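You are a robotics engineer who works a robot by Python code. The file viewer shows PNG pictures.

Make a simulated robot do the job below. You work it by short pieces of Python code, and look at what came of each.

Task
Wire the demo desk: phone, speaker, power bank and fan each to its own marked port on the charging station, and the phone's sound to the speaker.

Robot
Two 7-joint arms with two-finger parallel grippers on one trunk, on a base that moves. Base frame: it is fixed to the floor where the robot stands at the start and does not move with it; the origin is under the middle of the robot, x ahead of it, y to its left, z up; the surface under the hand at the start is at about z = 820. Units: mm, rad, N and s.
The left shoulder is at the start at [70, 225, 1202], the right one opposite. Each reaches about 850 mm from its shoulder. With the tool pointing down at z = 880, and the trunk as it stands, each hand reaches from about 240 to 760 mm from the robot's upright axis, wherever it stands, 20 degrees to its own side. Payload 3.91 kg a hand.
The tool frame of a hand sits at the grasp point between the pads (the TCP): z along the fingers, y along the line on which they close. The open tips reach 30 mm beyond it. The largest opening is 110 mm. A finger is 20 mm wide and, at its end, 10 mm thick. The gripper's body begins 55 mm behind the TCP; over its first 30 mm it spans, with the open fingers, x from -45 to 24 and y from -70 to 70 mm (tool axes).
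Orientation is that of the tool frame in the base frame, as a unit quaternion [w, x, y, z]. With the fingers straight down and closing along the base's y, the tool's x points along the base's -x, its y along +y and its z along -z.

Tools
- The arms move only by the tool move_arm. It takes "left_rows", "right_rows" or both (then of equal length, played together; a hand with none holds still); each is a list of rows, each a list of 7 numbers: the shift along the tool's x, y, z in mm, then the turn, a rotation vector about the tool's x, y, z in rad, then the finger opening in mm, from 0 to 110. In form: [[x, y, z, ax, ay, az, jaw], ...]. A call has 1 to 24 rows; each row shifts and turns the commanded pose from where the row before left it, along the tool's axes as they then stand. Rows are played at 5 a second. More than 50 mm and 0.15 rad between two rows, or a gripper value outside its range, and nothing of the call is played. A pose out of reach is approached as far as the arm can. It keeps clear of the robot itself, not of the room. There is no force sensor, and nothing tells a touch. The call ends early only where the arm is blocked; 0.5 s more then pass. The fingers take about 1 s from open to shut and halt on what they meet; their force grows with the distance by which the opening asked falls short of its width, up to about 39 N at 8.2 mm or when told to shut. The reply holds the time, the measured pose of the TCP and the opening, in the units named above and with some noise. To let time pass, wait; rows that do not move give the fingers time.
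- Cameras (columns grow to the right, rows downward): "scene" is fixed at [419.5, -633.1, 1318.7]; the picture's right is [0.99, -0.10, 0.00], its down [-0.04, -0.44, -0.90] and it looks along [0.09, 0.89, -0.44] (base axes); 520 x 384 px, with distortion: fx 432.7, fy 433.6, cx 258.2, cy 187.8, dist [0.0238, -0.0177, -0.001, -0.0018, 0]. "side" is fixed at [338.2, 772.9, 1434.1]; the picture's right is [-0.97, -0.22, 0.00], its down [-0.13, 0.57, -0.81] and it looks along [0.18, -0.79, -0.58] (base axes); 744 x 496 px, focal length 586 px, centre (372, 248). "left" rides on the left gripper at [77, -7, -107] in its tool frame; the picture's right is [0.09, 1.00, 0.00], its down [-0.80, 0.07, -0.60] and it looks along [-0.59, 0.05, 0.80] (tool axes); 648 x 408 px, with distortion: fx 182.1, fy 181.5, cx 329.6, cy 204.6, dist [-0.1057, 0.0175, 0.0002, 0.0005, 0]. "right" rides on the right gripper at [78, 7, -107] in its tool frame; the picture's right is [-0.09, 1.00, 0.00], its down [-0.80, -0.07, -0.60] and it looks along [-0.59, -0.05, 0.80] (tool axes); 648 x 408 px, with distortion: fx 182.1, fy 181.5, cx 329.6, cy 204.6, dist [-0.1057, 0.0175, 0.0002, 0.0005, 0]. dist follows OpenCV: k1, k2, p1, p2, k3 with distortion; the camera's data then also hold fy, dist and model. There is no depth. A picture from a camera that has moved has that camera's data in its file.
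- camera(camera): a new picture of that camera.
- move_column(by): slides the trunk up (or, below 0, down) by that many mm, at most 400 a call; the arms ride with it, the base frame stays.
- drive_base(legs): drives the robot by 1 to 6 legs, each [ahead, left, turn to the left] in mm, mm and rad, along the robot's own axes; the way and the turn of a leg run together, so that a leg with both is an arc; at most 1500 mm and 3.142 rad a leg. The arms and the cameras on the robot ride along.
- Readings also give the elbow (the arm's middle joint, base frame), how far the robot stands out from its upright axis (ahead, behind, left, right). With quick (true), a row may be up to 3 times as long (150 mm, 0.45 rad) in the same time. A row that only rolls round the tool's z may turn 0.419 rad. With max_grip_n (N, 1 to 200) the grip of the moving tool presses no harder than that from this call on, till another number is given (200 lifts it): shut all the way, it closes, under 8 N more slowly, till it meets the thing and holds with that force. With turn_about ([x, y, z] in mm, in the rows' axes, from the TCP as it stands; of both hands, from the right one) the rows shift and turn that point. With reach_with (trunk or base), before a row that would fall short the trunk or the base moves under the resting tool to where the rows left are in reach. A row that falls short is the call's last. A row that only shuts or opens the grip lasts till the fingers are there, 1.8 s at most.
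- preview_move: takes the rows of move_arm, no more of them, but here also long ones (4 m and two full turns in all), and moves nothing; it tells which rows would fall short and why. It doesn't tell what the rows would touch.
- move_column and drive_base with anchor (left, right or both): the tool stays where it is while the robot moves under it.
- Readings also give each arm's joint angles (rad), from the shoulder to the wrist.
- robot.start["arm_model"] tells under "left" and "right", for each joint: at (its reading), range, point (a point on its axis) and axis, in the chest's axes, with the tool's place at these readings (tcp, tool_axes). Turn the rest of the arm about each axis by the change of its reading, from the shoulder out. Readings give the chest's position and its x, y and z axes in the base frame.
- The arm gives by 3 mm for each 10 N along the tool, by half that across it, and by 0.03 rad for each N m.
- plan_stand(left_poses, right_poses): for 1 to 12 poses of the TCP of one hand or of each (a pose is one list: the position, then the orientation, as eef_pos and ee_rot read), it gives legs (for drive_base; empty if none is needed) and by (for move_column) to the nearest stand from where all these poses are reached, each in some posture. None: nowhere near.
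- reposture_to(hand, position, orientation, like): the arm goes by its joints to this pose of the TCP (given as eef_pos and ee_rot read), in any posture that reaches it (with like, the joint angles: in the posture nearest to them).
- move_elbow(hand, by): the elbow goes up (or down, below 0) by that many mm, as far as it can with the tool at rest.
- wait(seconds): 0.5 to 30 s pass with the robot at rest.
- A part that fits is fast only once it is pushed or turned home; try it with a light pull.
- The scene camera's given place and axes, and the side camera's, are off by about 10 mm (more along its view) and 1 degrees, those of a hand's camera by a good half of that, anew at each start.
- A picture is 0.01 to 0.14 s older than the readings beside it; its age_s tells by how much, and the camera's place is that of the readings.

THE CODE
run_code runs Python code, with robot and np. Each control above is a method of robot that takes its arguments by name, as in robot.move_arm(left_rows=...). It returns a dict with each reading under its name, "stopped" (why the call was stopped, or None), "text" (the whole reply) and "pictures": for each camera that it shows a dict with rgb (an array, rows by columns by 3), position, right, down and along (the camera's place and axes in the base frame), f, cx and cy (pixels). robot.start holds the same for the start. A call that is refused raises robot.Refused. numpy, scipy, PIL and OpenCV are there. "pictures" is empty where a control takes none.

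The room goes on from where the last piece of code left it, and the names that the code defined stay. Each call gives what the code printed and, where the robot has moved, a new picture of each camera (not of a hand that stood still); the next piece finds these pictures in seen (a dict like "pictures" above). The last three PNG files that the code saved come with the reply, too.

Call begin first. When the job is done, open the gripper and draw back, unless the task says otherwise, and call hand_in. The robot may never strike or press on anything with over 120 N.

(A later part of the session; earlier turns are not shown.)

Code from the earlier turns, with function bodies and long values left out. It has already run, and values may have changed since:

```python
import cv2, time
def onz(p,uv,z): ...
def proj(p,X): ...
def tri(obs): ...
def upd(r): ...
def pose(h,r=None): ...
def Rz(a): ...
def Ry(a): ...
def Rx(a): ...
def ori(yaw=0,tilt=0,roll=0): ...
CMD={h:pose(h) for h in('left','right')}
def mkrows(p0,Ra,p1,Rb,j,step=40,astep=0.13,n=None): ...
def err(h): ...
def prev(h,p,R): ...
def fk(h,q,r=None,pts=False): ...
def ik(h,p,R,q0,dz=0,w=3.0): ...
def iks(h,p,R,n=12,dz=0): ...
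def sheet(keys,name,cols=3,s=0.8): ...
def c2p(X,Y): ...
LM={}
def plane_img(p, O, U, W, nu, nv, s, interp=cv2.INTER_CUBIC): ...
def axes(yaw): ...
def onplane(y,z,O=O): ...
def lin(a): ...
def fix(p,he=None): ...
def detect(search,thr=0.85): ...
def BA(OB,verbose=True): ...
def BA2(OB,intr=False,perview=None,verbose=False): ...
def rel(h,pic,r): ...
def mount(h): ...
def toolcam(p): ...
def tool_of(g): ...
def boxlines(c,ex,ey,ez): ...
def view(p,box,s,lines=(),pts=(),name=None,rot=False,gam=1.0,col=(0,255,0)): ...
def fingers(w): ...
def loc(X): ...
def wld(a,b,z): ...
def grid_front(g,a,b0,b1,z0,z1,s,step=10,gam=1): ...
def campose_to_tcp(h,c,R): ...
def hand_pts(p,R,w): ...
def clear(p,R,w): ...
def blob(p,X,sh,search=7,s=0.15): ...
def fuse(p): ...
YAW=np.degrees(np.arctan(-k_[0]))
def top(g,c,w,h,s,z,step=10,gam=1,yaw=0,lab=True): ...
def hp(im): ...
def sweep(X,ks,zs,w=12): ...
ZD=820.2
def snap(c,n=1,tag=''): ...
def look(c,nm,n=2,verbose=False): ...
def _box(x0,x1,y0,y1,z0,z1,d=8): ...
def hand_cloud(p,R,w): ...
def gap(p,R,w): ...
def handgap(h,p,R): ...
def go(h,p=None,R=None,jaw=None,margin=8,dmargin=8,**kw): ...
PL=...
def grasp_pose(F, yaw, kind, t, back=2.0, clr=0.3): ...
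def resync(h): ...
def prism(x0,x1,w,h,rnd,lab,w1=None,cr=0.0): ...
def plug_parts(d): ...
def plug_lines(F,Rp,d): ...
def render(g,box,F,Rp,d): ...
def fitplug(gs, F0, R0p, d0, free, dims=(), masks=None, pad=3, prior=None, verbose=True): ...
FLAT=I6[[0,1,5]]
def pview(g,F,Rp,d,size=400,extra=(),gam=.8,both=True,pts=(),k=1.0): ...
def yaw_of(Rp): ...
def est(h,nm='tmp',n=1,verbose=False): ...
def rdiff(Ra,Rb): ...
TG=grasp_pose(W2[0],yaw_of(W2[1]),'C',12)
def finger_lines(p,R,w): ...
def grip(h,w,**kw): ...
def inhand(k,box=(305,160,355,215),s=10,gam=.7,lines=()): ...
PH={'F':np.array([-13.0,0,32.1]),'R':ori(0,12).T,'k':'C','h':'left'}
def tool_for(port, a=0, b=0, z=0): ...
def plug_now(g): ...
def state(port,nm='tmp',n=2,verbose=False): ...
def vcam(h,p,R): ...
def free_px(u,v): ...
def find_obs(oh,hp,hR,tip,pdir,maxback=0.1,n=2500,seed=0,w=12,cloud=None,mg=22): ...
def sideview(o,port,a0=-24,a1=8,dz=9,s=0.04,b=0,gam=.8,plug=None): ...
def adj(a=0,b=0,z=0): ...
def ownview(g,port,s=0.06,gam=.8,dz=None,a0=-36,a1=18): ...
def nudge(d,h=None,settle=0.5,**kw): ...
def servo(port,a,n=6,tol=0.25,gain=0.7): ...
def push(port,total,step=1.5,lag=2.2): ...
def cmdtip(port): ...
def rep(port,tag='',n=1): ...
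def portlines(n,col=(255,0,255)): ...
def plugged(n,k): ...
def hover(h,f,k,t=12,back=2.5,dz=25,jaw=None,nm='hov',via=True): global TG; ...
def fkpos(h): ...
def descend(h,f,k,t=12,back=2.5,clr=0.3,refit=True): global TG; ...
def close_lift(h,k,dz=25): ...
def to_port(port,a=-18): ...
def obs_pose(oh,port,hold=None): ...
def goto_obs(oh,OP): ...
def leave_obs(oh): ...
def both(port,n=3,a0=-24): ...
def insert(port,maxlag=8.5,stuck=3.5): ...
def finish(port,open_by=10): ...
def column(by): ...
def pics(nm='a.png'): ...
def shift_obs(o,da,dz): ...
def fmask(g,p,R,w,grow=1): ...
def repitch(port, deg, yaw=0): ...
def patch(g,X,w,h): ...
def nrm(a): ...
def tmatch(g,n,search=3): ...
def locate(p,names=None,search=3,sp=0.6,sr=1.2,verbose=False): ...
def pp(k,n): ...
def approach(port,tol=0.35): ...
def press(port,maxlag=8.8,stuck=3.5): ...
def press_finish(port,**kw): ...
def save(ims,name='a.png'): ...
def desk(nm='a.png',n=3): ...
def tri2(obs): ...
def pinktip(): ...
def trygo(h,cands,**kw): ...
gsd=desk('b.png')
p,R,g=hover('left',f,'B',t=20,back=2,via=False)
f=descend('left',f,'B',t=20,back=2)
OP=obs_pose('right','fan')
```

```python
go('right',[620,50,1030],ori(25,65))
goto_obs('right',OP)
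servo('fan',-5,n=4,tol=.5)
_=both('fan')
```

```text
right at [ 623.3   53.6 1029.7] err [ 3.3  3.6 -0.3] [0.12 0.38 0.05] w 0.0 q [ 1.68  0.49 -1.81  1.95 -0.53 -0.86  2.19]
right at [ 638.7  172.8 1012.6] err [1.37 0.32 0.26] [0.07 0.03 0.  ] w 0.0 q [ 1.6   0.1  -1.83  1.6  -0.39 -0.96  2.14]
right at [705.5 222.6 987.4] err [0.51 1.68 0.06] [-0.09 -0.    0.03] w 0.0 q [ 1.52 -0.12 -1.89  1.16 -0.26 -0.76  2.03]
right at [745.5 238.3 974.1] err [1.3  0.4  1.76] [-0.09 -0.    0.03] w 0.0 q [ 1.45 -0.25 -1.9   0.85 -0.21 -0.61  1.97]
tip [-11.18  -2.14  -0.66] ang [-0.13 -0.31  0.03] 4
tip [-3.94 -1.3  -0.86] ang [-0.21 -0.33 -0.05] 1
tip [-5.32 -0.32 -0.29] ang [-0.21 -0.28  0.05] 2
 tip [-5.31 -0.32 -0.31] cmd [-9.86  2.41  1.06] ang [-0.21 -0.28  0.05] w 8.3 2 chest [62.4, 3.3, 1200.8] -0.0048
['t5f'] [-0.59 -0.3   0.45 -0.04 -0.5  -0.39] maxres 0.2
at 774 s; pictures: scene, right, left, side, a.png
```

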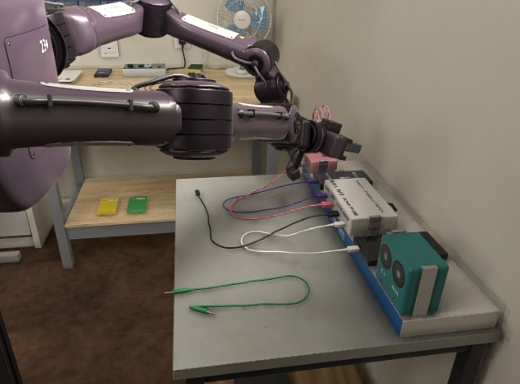

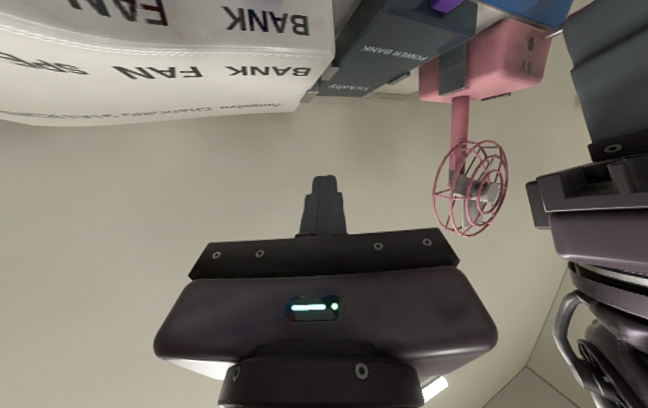

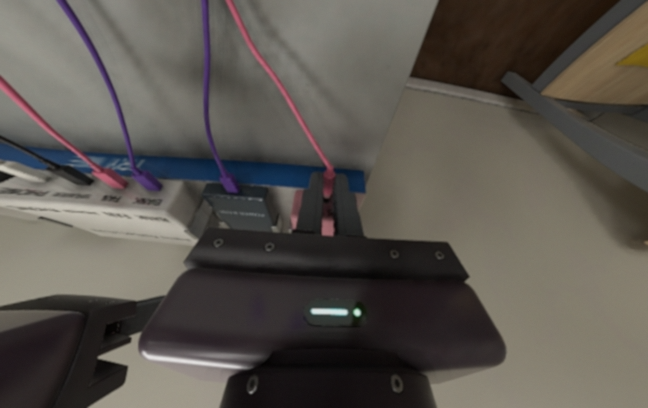

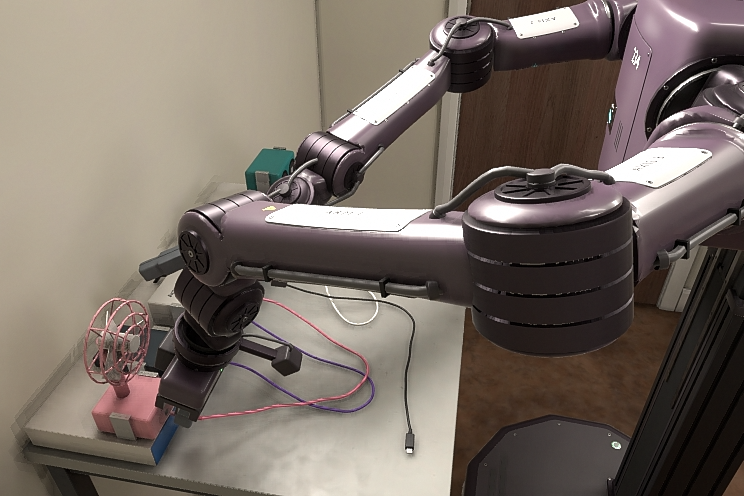

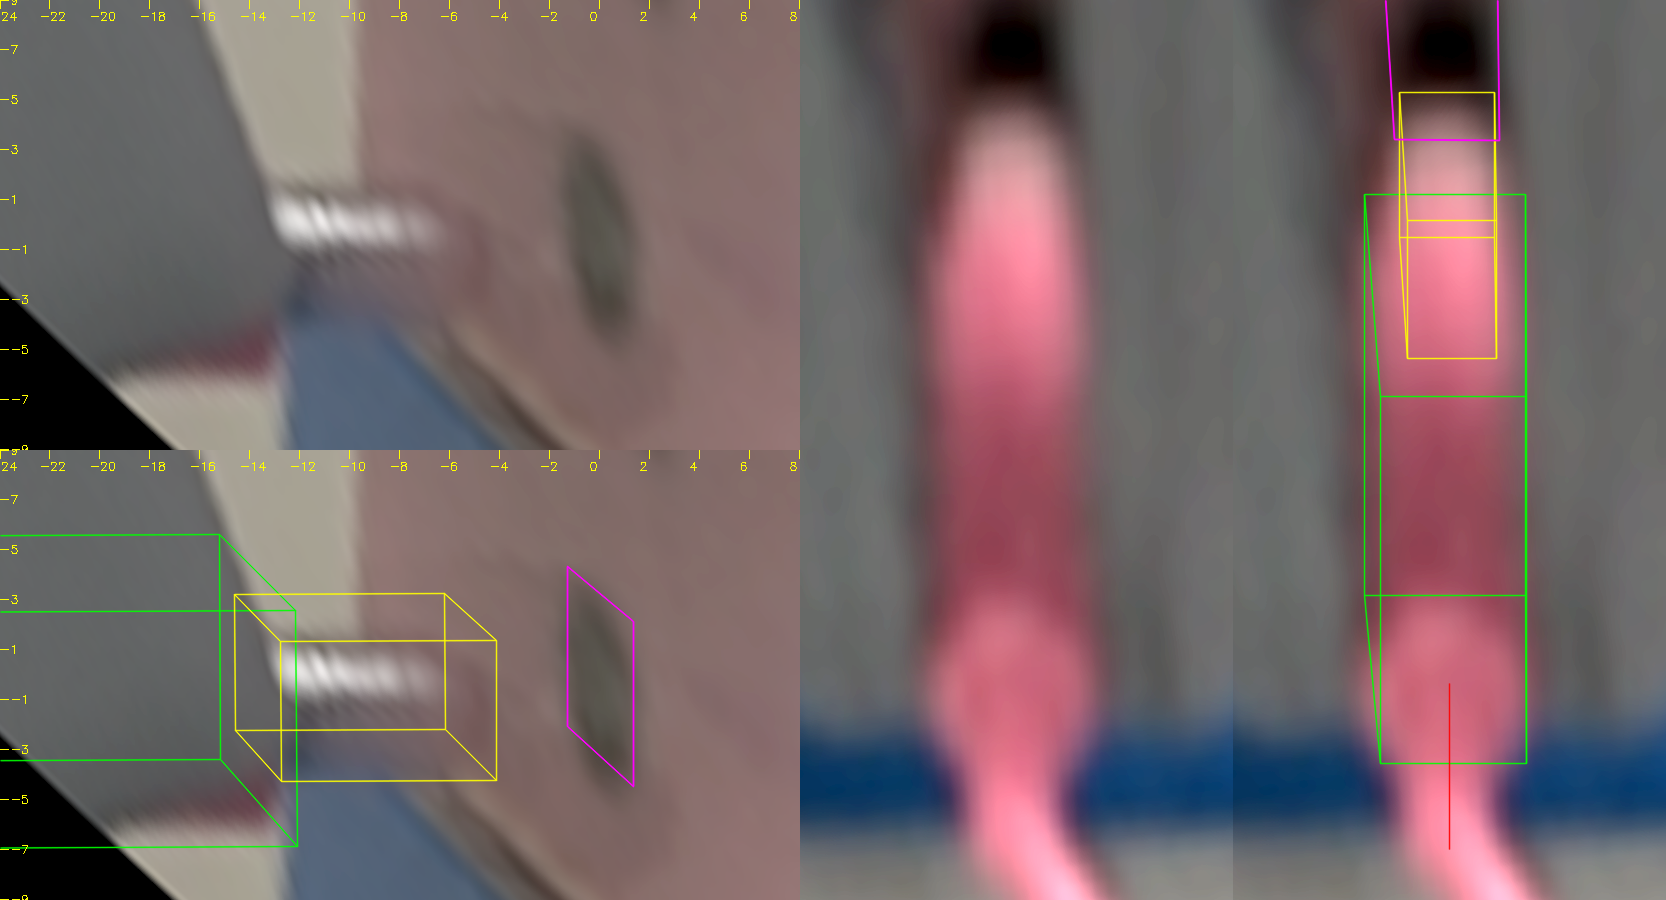

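```python
approach('fan')
e,g,o=both('fan',a0=-20);print(g['nl'])
```

```text
start tip [-5.31 -0.32 -0.3 ] cmd [-9.86  2.41  1.06] ang [-0.21 -0.28  0.05] w 8.3 2 chest [62.4, 3.3, 1200.8] -0.0048
near tip [-4.19 -0.42 -0.45] cmd [-8.66  2.6   1.24] ang [-0.16 -0.28  0.04] w 8.3 2 chest [62.4, 3.3, 1200.8] -0.0048
near tip [-3.09 -0.38  0.23] cmd [-7.46  2.86  1.52] ang [-0.2 -0.3  0. ] w 8.3 2 chest [62.3, 3.3, 1200.8] -0.0048
near tip [-1.97 -0.56 -0.  ] cmd [-6.26  3.08  1.38] ang [-0.18 -0.35 -0.  ] w 8.3 2 chest [62.4, 3.3, 1200.8] -0.0048
near tip [-1.53  0.97  0.65] cmd [-5.39  3.42  1.38] ang [-0.16 -0.32  0.06] w 8.3 2 chest [62.4, 3.3, 1200.8] -0.0049
near tip [-1.56  0.94  0.59] cmd [-5.39  2.84  0.99] ang [-0.16 -0.31  0.06] w 8.3 2 chest [62.4, 3.3, 1200.8] -0.0048
near tip [-1.09 -0.24  0.05] cmd [-5.39  2.27  0.64] ang [-0.18 -0.26 -0.05] w 8.3 2 chest [62.4, 3.3, 1200.8] -0.0048
 tip [-1.09 -0.24  0.04] cmd [-5.39  2.27  0.64] ang [-0.18 -0.26 -0.05] w 8.3 2 chest [62.4, 3.3, 1200.8] -0.0048
['t5f'] [-0.5  -0.08  0.58 -0.18 -0.53 -0.24] maxres 0.2
['tB', 'tF']
at 780 s; pictures: scene, left, side, a.png
```

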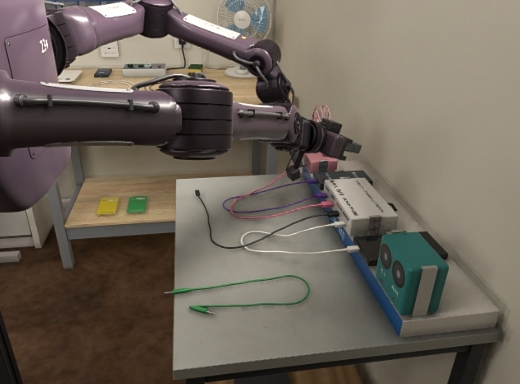

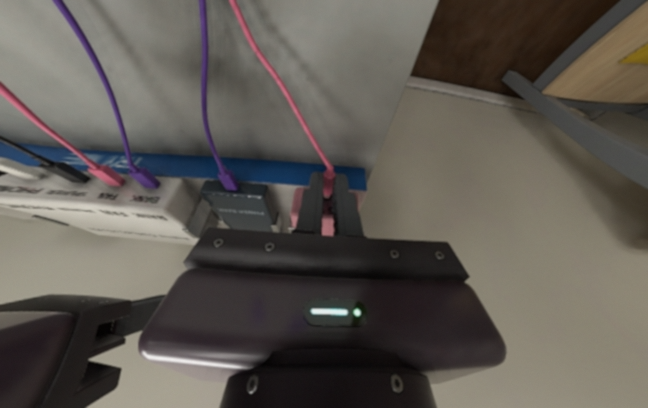

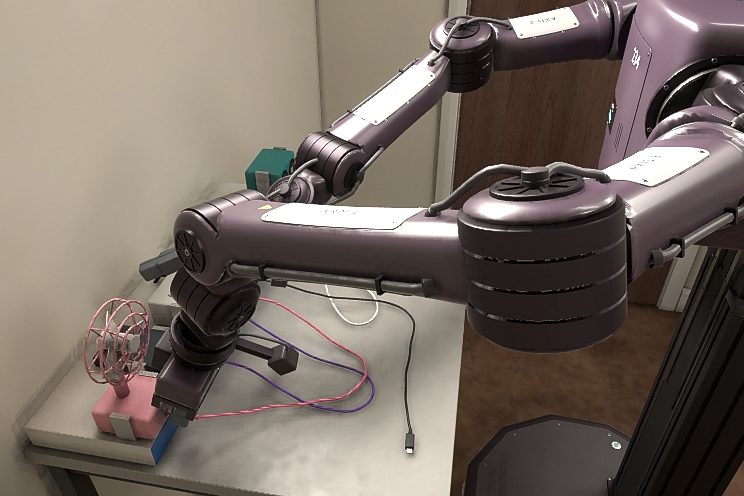

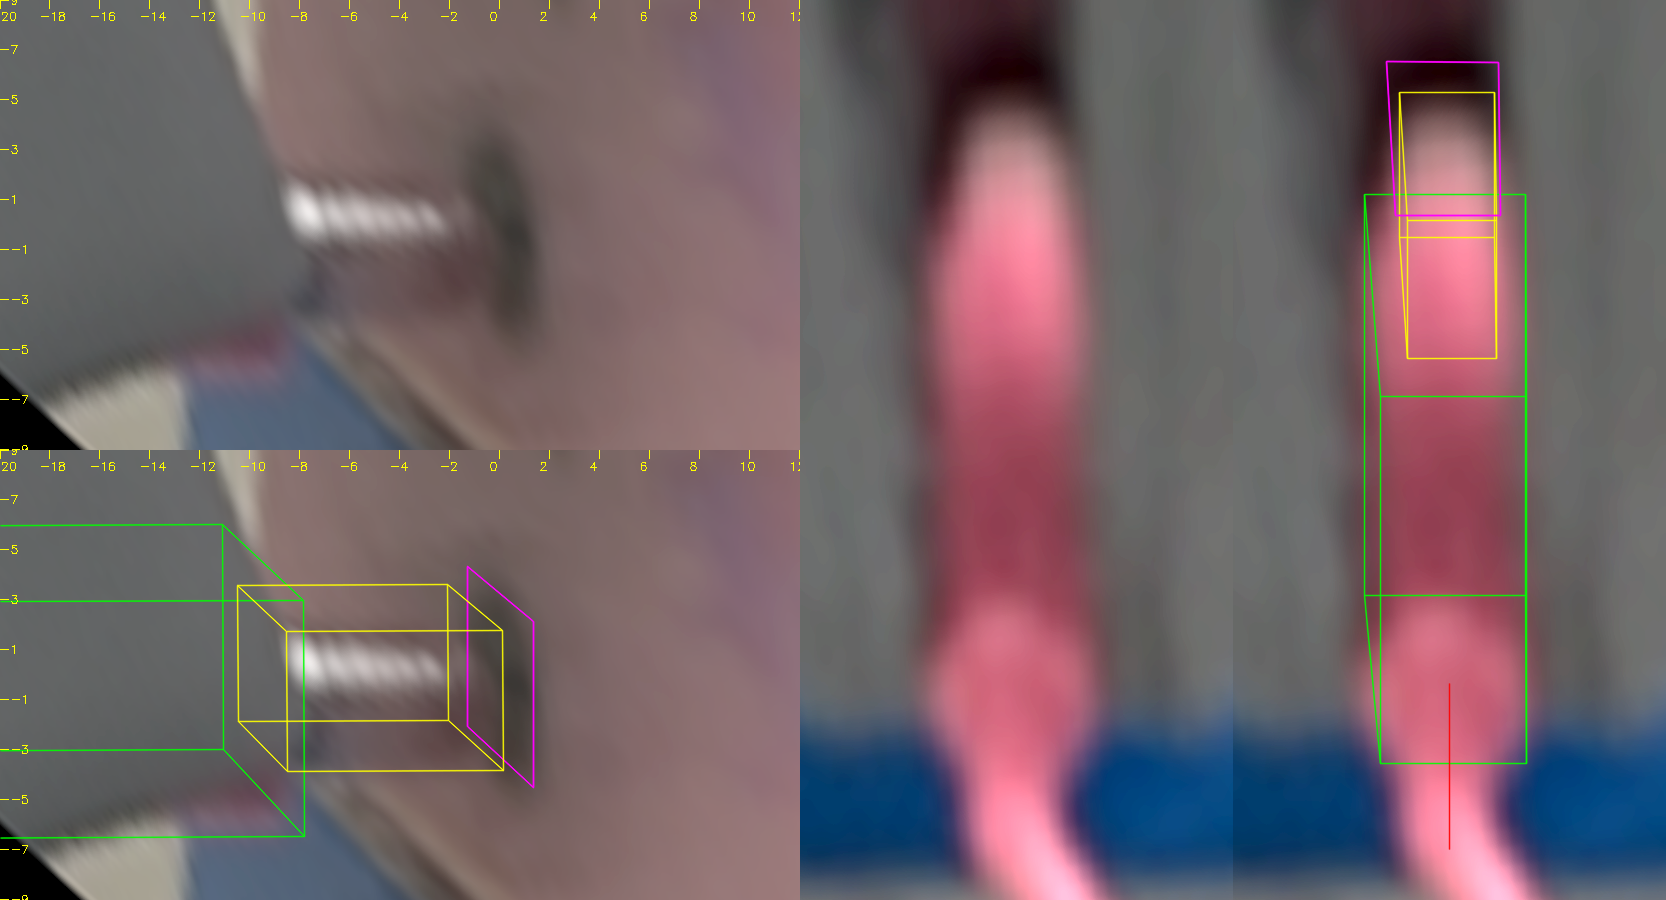

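```python
ok=press('fan');print(ok);_=both('fan',a0=-20)
```

```text
tip [-1.09 -0.24  0.04] cmd [-5.39  2.27  0.64] ang [-0.18 -0.26 -0.05] w 8.3 2 chest [62.4, 3.3, 1200.8] -0.0048
push lag -0.0 tip [-0.23 -0.32  0.26] cmd [-4.39  2.27  0.64] ang [-0.16 -0.31 -0.01] w 8.3 2 chest [62.0, 3.3, 1200.8] -0.0045
push lag 0.1 tip [ 0.49 -0.6   0.02] cmd [-3.39  2.43  0.64] ang [-0.21 -0.28  0.01] w 8.3 2 chest [61.9, 3.3, 1200.8] -0.0045
push lag 0.4 tip [ 1.17 -0.19  0.48] cmd [-2.39  2.73  0.64] ang [-0.2  -0.05 -0.06] w 8.3 1 chest [60.4, 2.6, 1200.6] -0.0042
push lag 0.7 tip [1.68 0.01 0.31] cmd [-1.39  2.73  0.4 ] ang [-0.27 -0.22 -0.05] w 8.3 1 chest [59.9, 2.5, 1200.6] -0.0037
push lag 1.2 tip [ 2.93 -0.22  0.32] cmd [0.11 2.63 0.57] ang [-0.21 -0.11 -0.04] w 8.3 2 chest [59.3, 2.6, 1200.9] -0.0034
push lag 1.5 tip [2.96 0.01 0.5 ] cmd [1.61 2.51 0.66] ang [-0.19  0.13 -0.05] w 8.3 2 chest [59.4, 2.6, 1200.9] -0.0034
push lag 2.9 tip [3.24 0.29 0.63] cmd [3.11 2.51 0.75] ang [-0.18  0.12 -0.03] w 8.3 2 chest [59.1, 1.8, 1200.5] -0.0029
push lag 4.2 tip [ 4.66 -0.67  0.14] cmd [4.61 2.59 0.82] ang [-0.21  0.45 -0.07] w 8.3 2 chest [58.9, 1.8, 1200.5] -0.0026
push lag 4.2 tip [ 5.1  -0.69  0.13] cmd [6.11 2.38 0.74] ang [-0.17  0.56 -0.05] w 8.3 1 chest [58.1, 2.7, 1201.5] -0.0023
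push lag 5.3 tip [ 8.48 -0.63  0.3 ] cmd [7.11 2.28 0.69] ang [-0.07  0.2   0.02] w 8.3 2 chest [58.4, 3.5, 1200.8] -0.0028
push lag 2.9 tip [ 8.88 -0.    0.34] cmd [8.61 2.24 0.71] ang [-0.08  0.17  0.07] w 8.3 2 chest [58.1, 3.6, 1200.8] -0.0026
HOME
True
 tip [ 8.9  -0.03  0.34] cmd [8.61 2.24 0.71] ang [-0.08  0.17  0.07] w 8.3 2 chest [58.1, 3.6, 1200.8] -0.0026
at 791 s; pictures: scene, left, side, a.png
```

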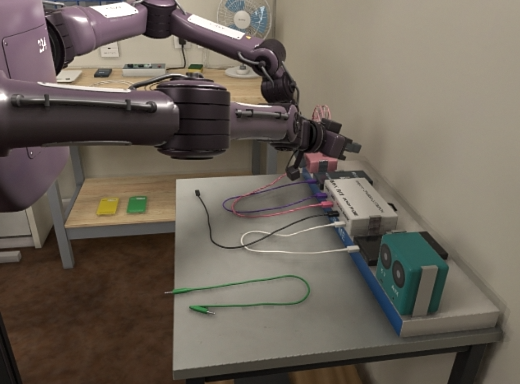

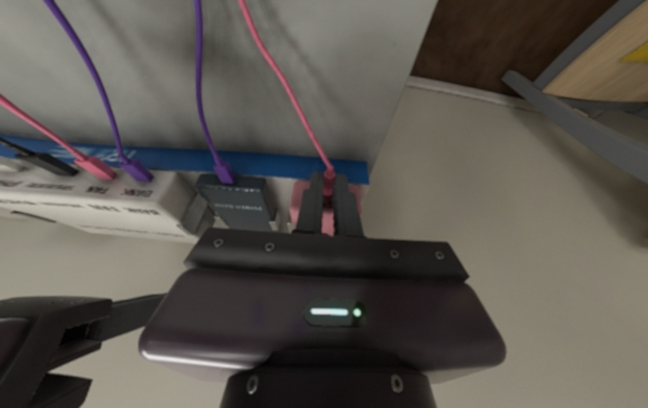

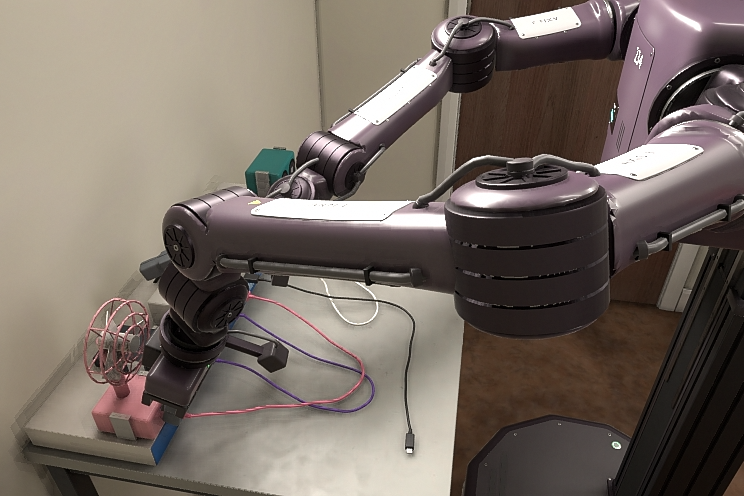

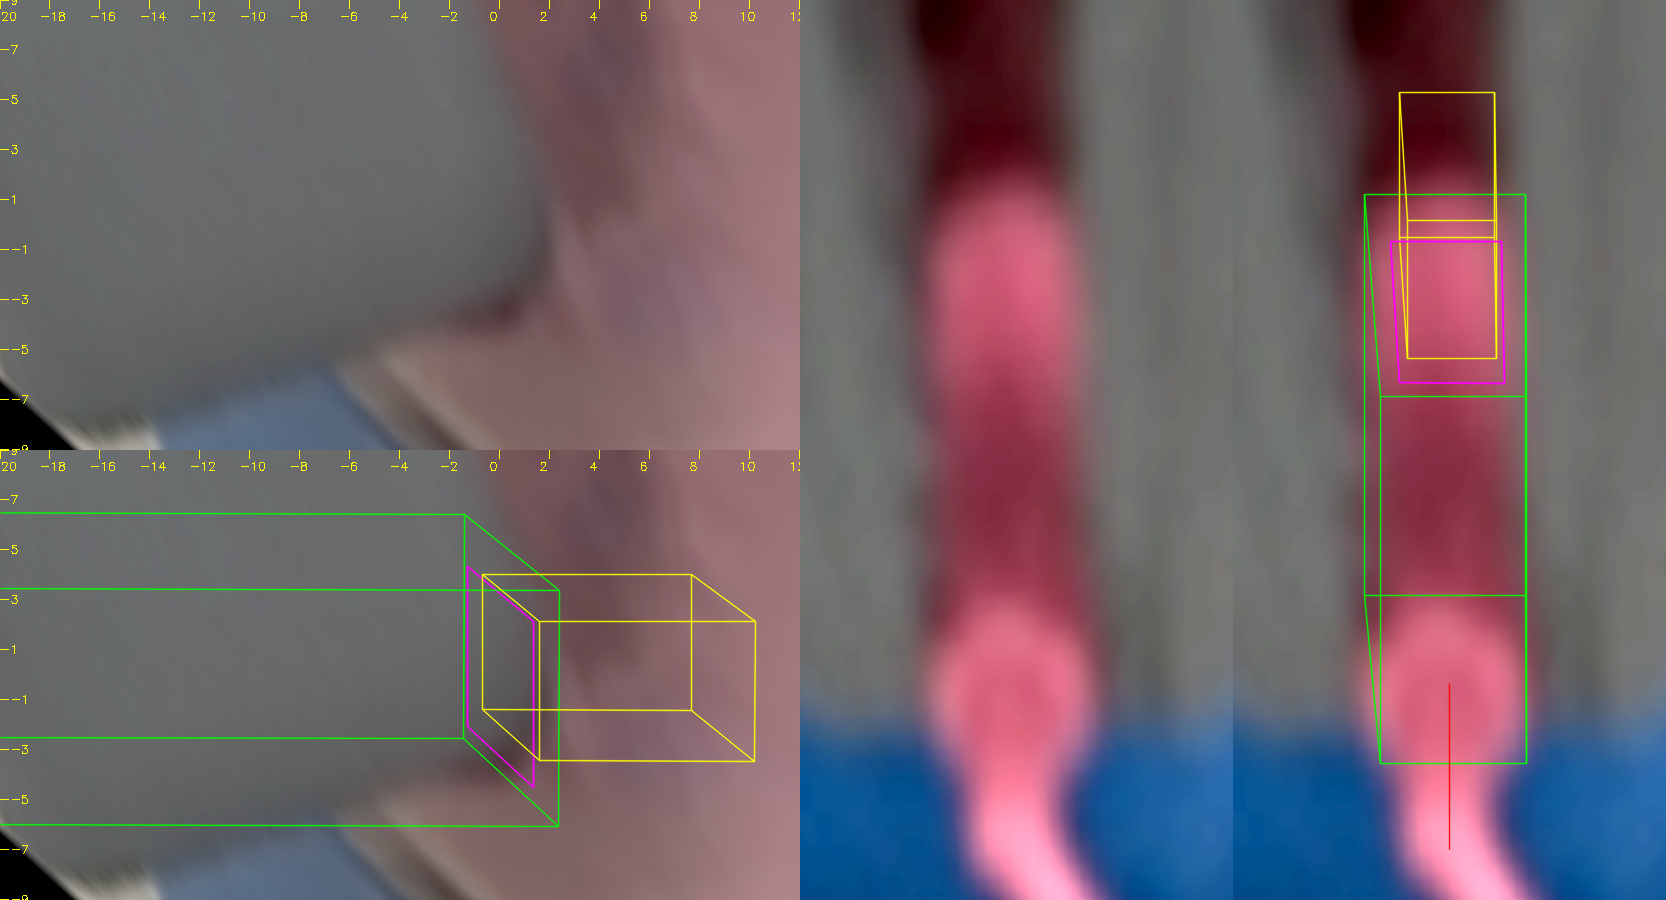

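```python
nudge((1.5,0,0));rep('fan','seat');finish('fan')
```

```text
seat tip [8.78 0.15 0.4 ] cmd [10.11  2.24  0.71] ang [-0.09  0.27  0.08] w 8.3 2 chest [59.1, 2.6, 1201.3] -0.0023
 tip [8.78 0.15 0.4 ] cmd [10.11  2.24  0.71] ang [-0.09  0.27  0.08] w 8.3 2 chest [59.1, 2.6, 1201.3] -0.0023
neutral tip [ 8.91 -0.01  0.48] cmd [4.49 2.24 0.71] ang [-0.17 -0.32 -0.01] w 8.3 2 chest [60.8, 2.3, 1201.1] -0.0044
pull tip [8.93 0.02 0.54] cmd [2.29 2.24 0.71] ang [-0.07 -0.67  0.07] w 8.3 2 chest [60.8, 4.1, 1200.3] -0.0056
back tip [ 8.91 -0.05  0.3 ] cmd [5.49 2.24 0.71] ang [-0.23 -0.41  0.  ] w 8.3 2 chest [61.6, 2.0, 1200.8] -0.0048
moved by the pull 0.01791573257164103
width 19.4 None
 tip [ 6.26 -1.51 25.22] cmd [ 1.49  2.24 25.71] ang [-0.22 -0.39 -0.02] w 19.4 3 chest [61.7, 2.1, 1200.8] -0.0049
at 800 s; pictures: scene, left, side, a.png
```

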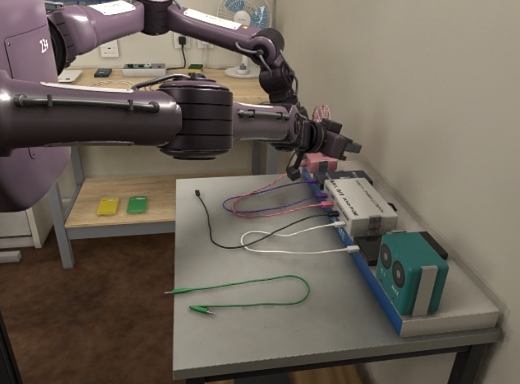

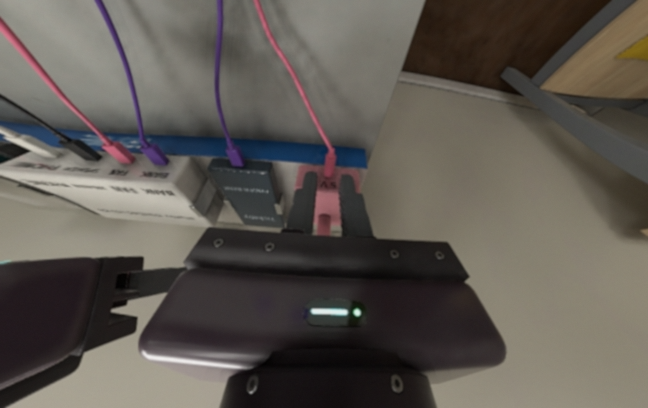

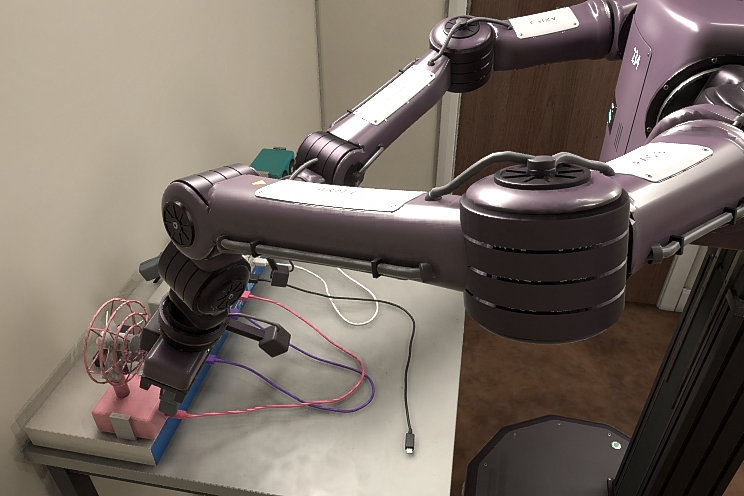

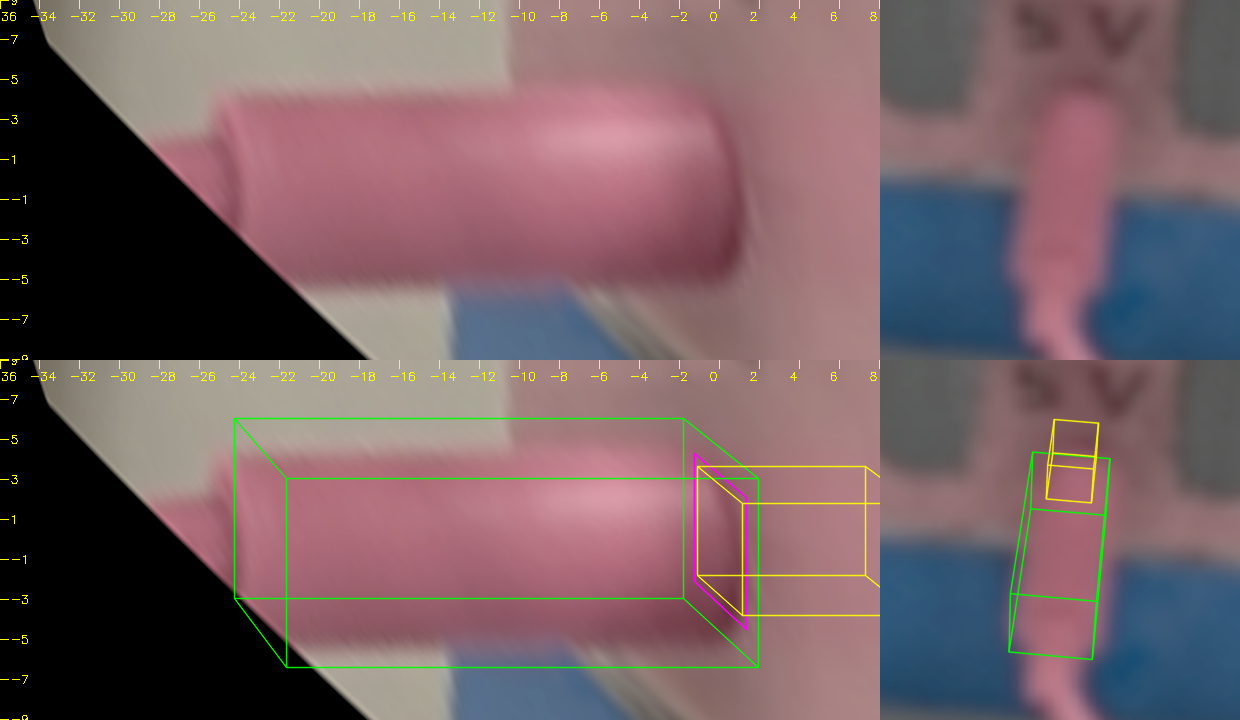

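```python
go('left',CMD['left'][0]+[-45,0,30],margin=0,step=15); plugged('fan','B'); leave_obs('right')
go('right',[600,-100,1040],ori(25,55))
go('right',[520,-260,1050],ori(25,50))
go('left',[520,300,1010],ori(-40,12),jaw=28)
go('left',[470,160,1000],ori(-110,12))
r=upd(robot.drive_base(legs=[[0,-90,0]]));print(r['stopped'],r['robot x, y, heading'])
upd(robot.wait(seconds=.5));resync('left');resync('right');print(CMD)
```

```text
left at [613.5 384.2 950.2] err [ 2.82 -0.56 -0.21] [-0.08 -0.52  0.08] w 19.4 q [ 1.91  1.16 -2.02  1.67 -1.11 -0.07  2.12]
right at [706.1 223.2 990.6] err [1.11 2.28 3.26] [ 0.01 -0.15 -0.05] w 0.0 q [ 1.51 -0.12 -1.88  1.16 -0.26 -0.76  2.02]
right at [ 638.9  171.1 1017.3] err [ 1.57 -1.38  4.96] [-0.   -0.08 -0.08] w 0.0 q [ 1.54  0.12 -1.82  1.6  -0.32 -0.98  2.04]
right at [ 601.8 -100.3 1043.7] err [ 1.8 -0.3  3.7] [-0.2   0.2   0.05] w 0.0 q [ 1.66  1.01 -1.65  2.17 -0.74 -0.55  2.07]
right at [ 520.7 -261.2 1052.1] err [ 0.7 -1.2  2.1] [ 0.07 -0.02  0.  ] w 0.0 q [ 1.68  1.69 -1.58  2.39 -0.8  -0.16  1.79]
left at [ 522.7  296.5 1009.5] err [ 2.7 -3.5 -0.5] [-0.27 -0.37 -0.11] w 28.3 q [ 2.08  1.2  -1.96  1.96 -1.36  0.19  1.63]
left at [472.8 155.2 998.9] err [ 2.8 -4.8 -1.1] [ 0.01 -0.21  0.12] w 28.3 q [ 2.06  0.86 -1.96  2.05 -1.25  0.41  0.85]
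None [50.9, -90.9, 0.0]
{'left': (array([473.2,  64.1, 997.8]), array([[ 0.33,  0.94, -0.07],
       [ 0.92, -0.34, -0.2 ],
       [-0.21,  0.  , -0.98]])), 'right': (array([ 520.8, -352. , 1052.4]), array([[-0.58, -0.42,  0.69],
       [-0.27,  0.91,  0.32],
       [-0.77,  0.  , -0.64]]))}
at 814 s; pictures: scene, right, left, side
```

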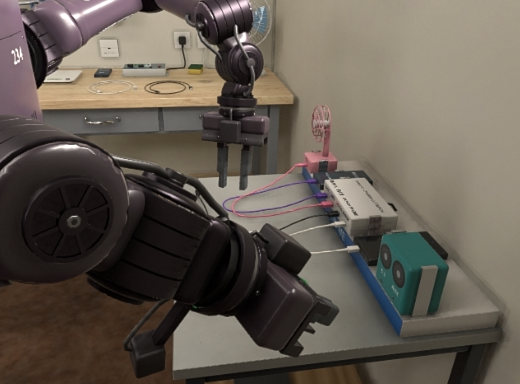

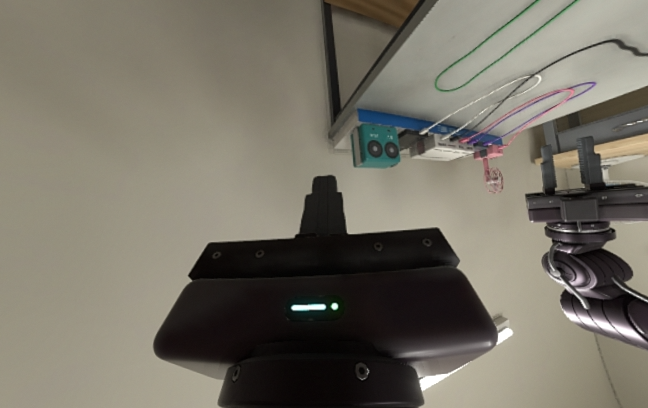

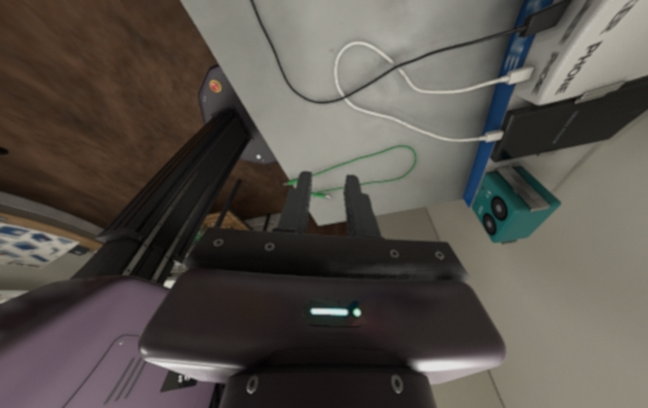

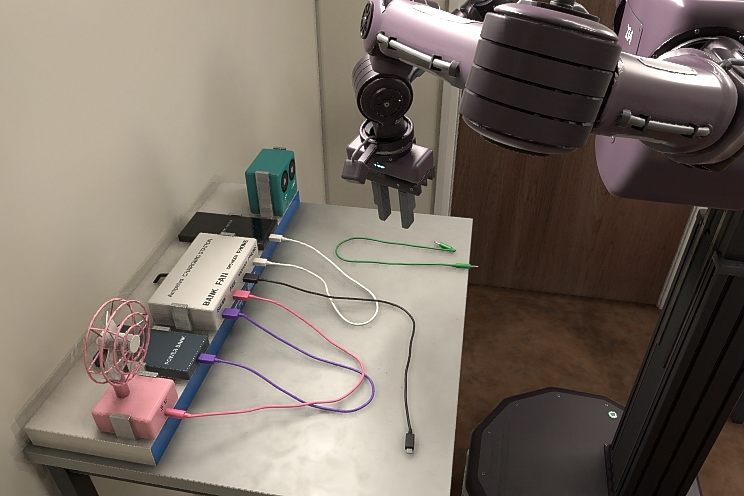

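```python
go('left',[400,-55,930],ori(-178,12))
upd(robot.wait(seconds=.5));g=look('left','gr1',3,True)
save([top(g,(385,-70),140,110,0.14,ZD+4.1)])
```

```text
left at [399.1 -54.  930.3] err [-0.9  1.   0.3] [-0.25  0.06 -0.01] w 28.3 q [ 1.96  0.34 -2.    2.02 -1.12  0.41  0.12]
at 818 s; pictures: scene, left, side, a.png
```

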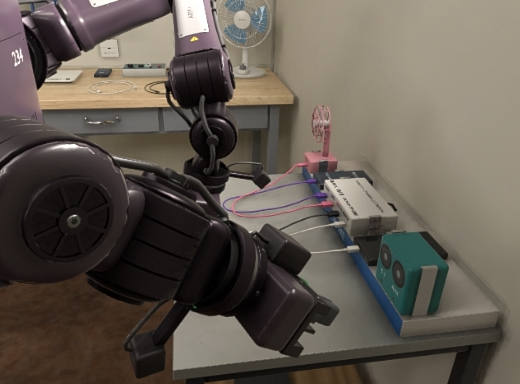

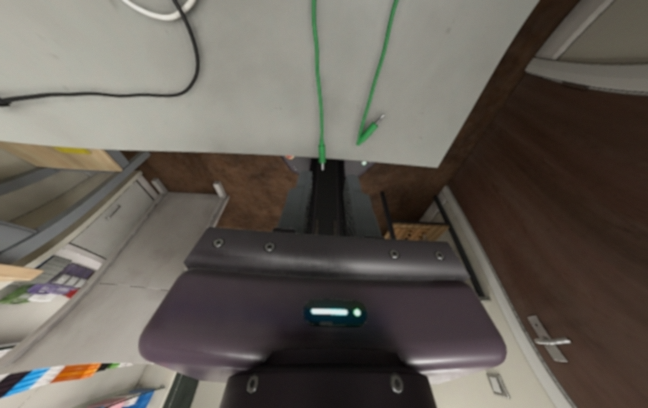

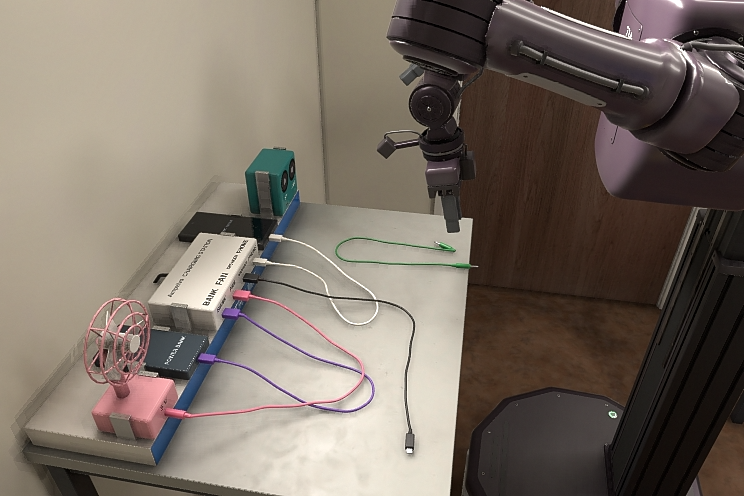

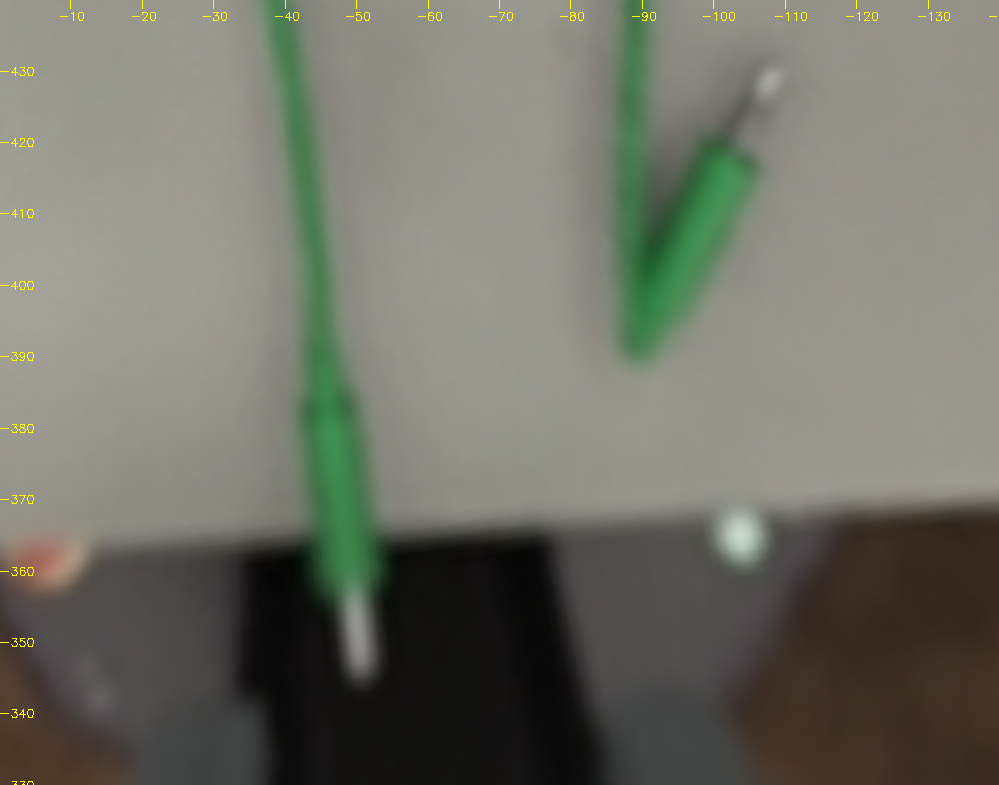

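```python
for port,k in (('phJ','J'),('spA','J'),('sp5','U')):
  for t in (12,15,18,22):
    tg=grasp_pose(LM[port],YAW,k,t,3);p=tg[0]+[0,0,LM[port][2]-(ZD+PL[k]['H']/2)]
    print(port,t,{k_:round(float(v),1) for k_,v in gap(p,tg[1],18).items() if v<20},np.round(ik('left',p,tg[1],[1.7,0,-2,1.2,-1,0,2.6])[1:],2))
c=snap('scene',3,'scn');c=fuse(c)
save([cv2.resize(gsd['rgb'][135:235,230:315].astype(np.uint8),None,fx=7,fy=7,interpolation=cv2.INTER_CUBIC),cv2.resize(c['rgb'][215:330,360:470].astype(np.uint8),None,fx=6,fy=6,interpolation=cv2.INTER_CUBIC)])
```

```text
phJ 12 {'riser': 6.6, 'speaker': 7.4, 'phone': 2.8, 'plug_phC': 9.0} [0.05 0.23]
phJ 15 {'riser': 7.5, 'speaker': 11.9, 'phone': 2.8, 'plug_phC': 9.0} [0.05 0.24]
phJ 18 {'riser': 8.4, 'speaker': 16.3, 'phone': 2.8, 'plug_phC': 9.0} [0.05 0.24]
phJ 22 {'riser': 9.7, 'speaker': 19.9, 'phone': 2.8, 'plug_phC': 9.0} [0.06 0.25]
spA 12 {'riser': 12.6, 'speaker': 3.0} [0.36 0.07]
spA 15 {'riser': 13.6, 'speaker': 3.0} [0.05 0.14]
spA 18 {'riser': 14.6, 'speaker': 3.0} [0.05 0.17]
spA 22 {'riser': 15.7, 'speaker': 3.0} [0.05 0.21]
sp5 12 {'riser': 13.5, 'speaker': 3.1} [0.09 0.18]
sp5 15 {'riser': 14.5, 'speaker': 3.1} [0.07 0.19]
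sp5 18 {'riser': 15.5, 'speaker': 3.1} [0.07 0.19]
sp5 22 {'riser': 16.5, 'speaker': 3.1} [0.07 0.2 ]
at 818 s; pictures: a.png
```

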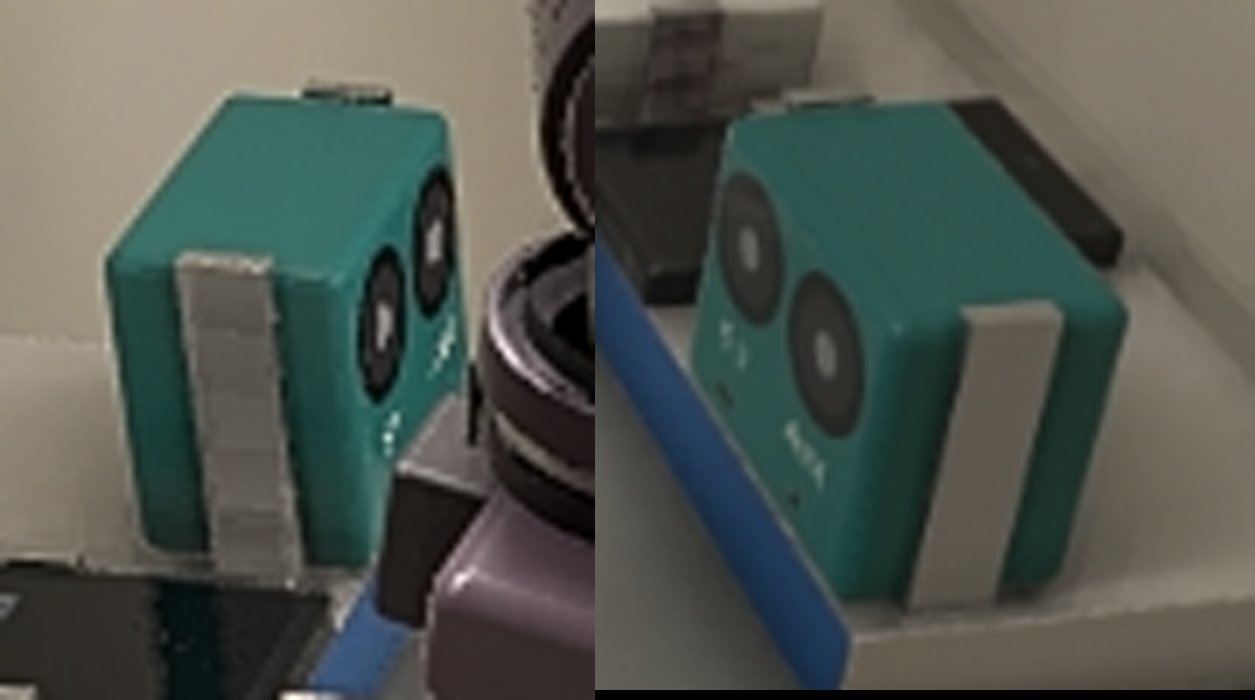

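```python
f=fitplug([g],np.array([358.5,-49,ZD+4.1]),Rz(-173),PL['J'],FLAT,prior=[3,3,5])
p,R,g=hover('left',f,'J',t=16,back=2.5,via=False)
f=fitplug([g],f[0],f[1],PL['J'],FLAT,prior=[3,3,5])
save([pview(g,*f,size=400,gam=.7)],'b.png')
f=descend('left',f,'J',t=16,back=2.5)
```

```text
fit [360.15 -48.68 824.3 ] ypr [-173.1    0.     0. ] dx [-1.68 -0.11 -0.1 ] {} rms 17.7
left at [379.5 -44.1 878.8] err [-0.89  2.13  1.71] [ 0.01  0.13 -0.18] w 28.3 q [ 1.82  0.35 -2.06  2.   -1.06  0.32  0.16]
pose err [-1.21  2.22  1.77] [ 0.01  0.01 -0.21] []
fit [359.61 -49.31 824.3 ] ypr [-171.13    0.      0.  ] dx [0.62 0.56 1.97] {} rms 11.8
12 tool-target [-0.96  1.66 13.03] ang [ 0.13  0.11 -0.32] plug shift [-0.26 -0.78  0.  ] -0.8 0
4 tool-target [0.79 0.51 3.66] ang [-0.01 -0.1   0.03] plug shift [-0.03  0.79  0.  ] -0.2 0
0 tool-target [-1.3   0.38  0.02] ang [-0.04 -0.07  0.03] plug shift [0.29 0.23 0.  ] -0.7 0
in hand [-10.92   0.    32.04] lateral 0.7600081706887993
at 825 s; pictures: scene, left, side, b.png, a.png
```

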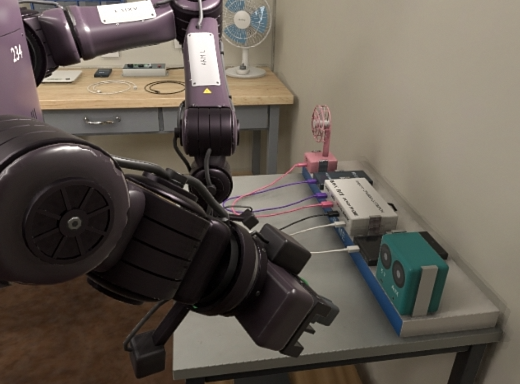

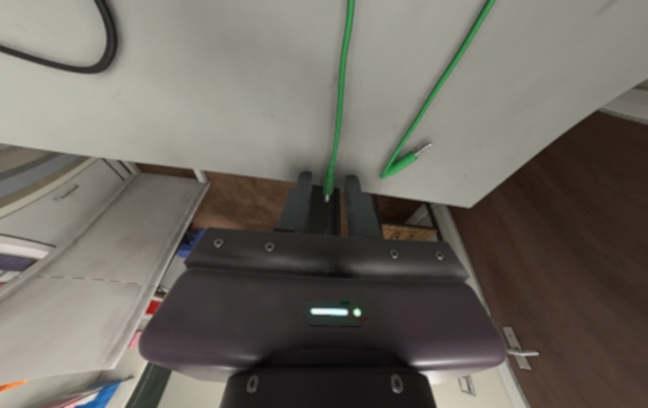

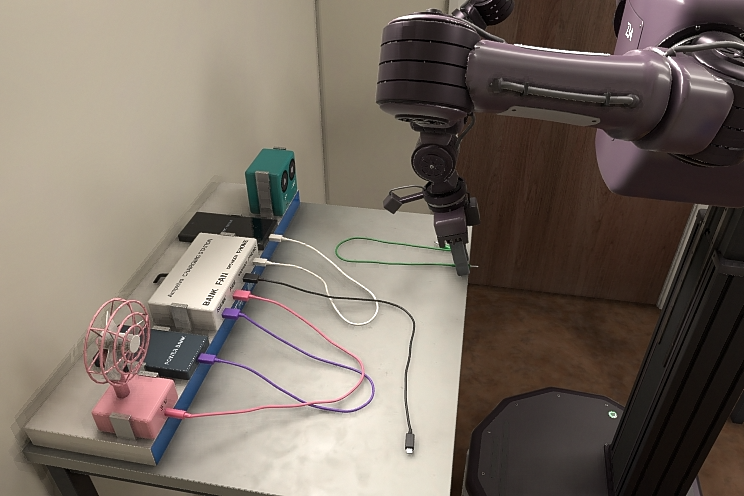

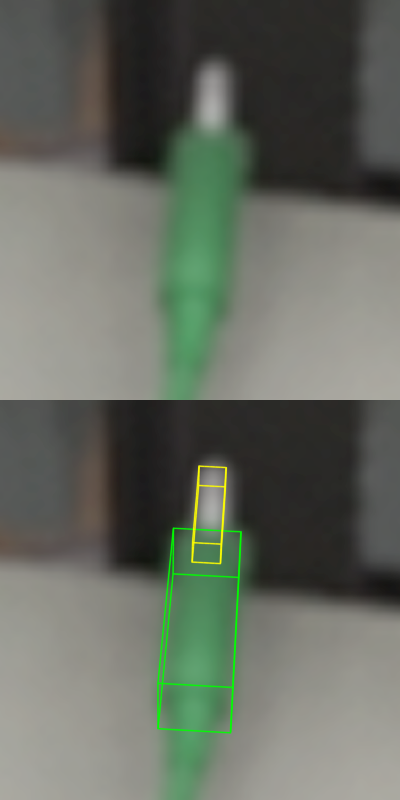

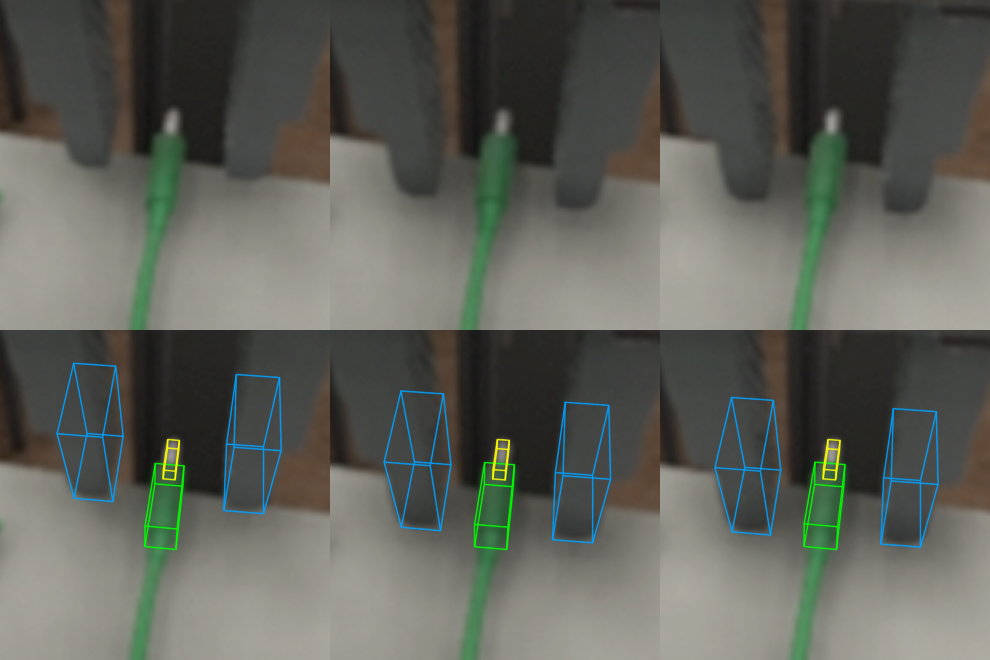

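```python
go('left',CMD['left'][0]+[1.8,-0.4,0],step=2,dmargin=-3,verbose=False);upd(robot.wait(seconds=.5))
p,R,g=est('left','desc',4);f2=fitplug([g],f[0],f[1],PL['J'],FLAT,prior=[2,2,4])
PH['F']=(f2[0]-p)@R*[1,0,1];print(PH['F'],(f2[0]-p)@R,p-TG[0])
close_lift('left','J')
```

```text
fit [360.88 -49.29 824.3 ] ypr [-172.73    0.      0.  ] dx [-1.01  0.95 -0.77] {} rms 5.6
[-11.94   0.    31.95] [-11.94   0.46  31.95] [ 0.93 -0.31 -0.35]
width 12.2 None
width 7.2 None
left at [381.8 -44.3 876.5] err [-0.49  3.66  0.27] [0.09 0.02 0.05] w 7.2 q [ 1.8   0.36 -2.07  1.99 -1.06  0.31  0.17]
at 830 s; pictures: scene, left, side, b.png
```

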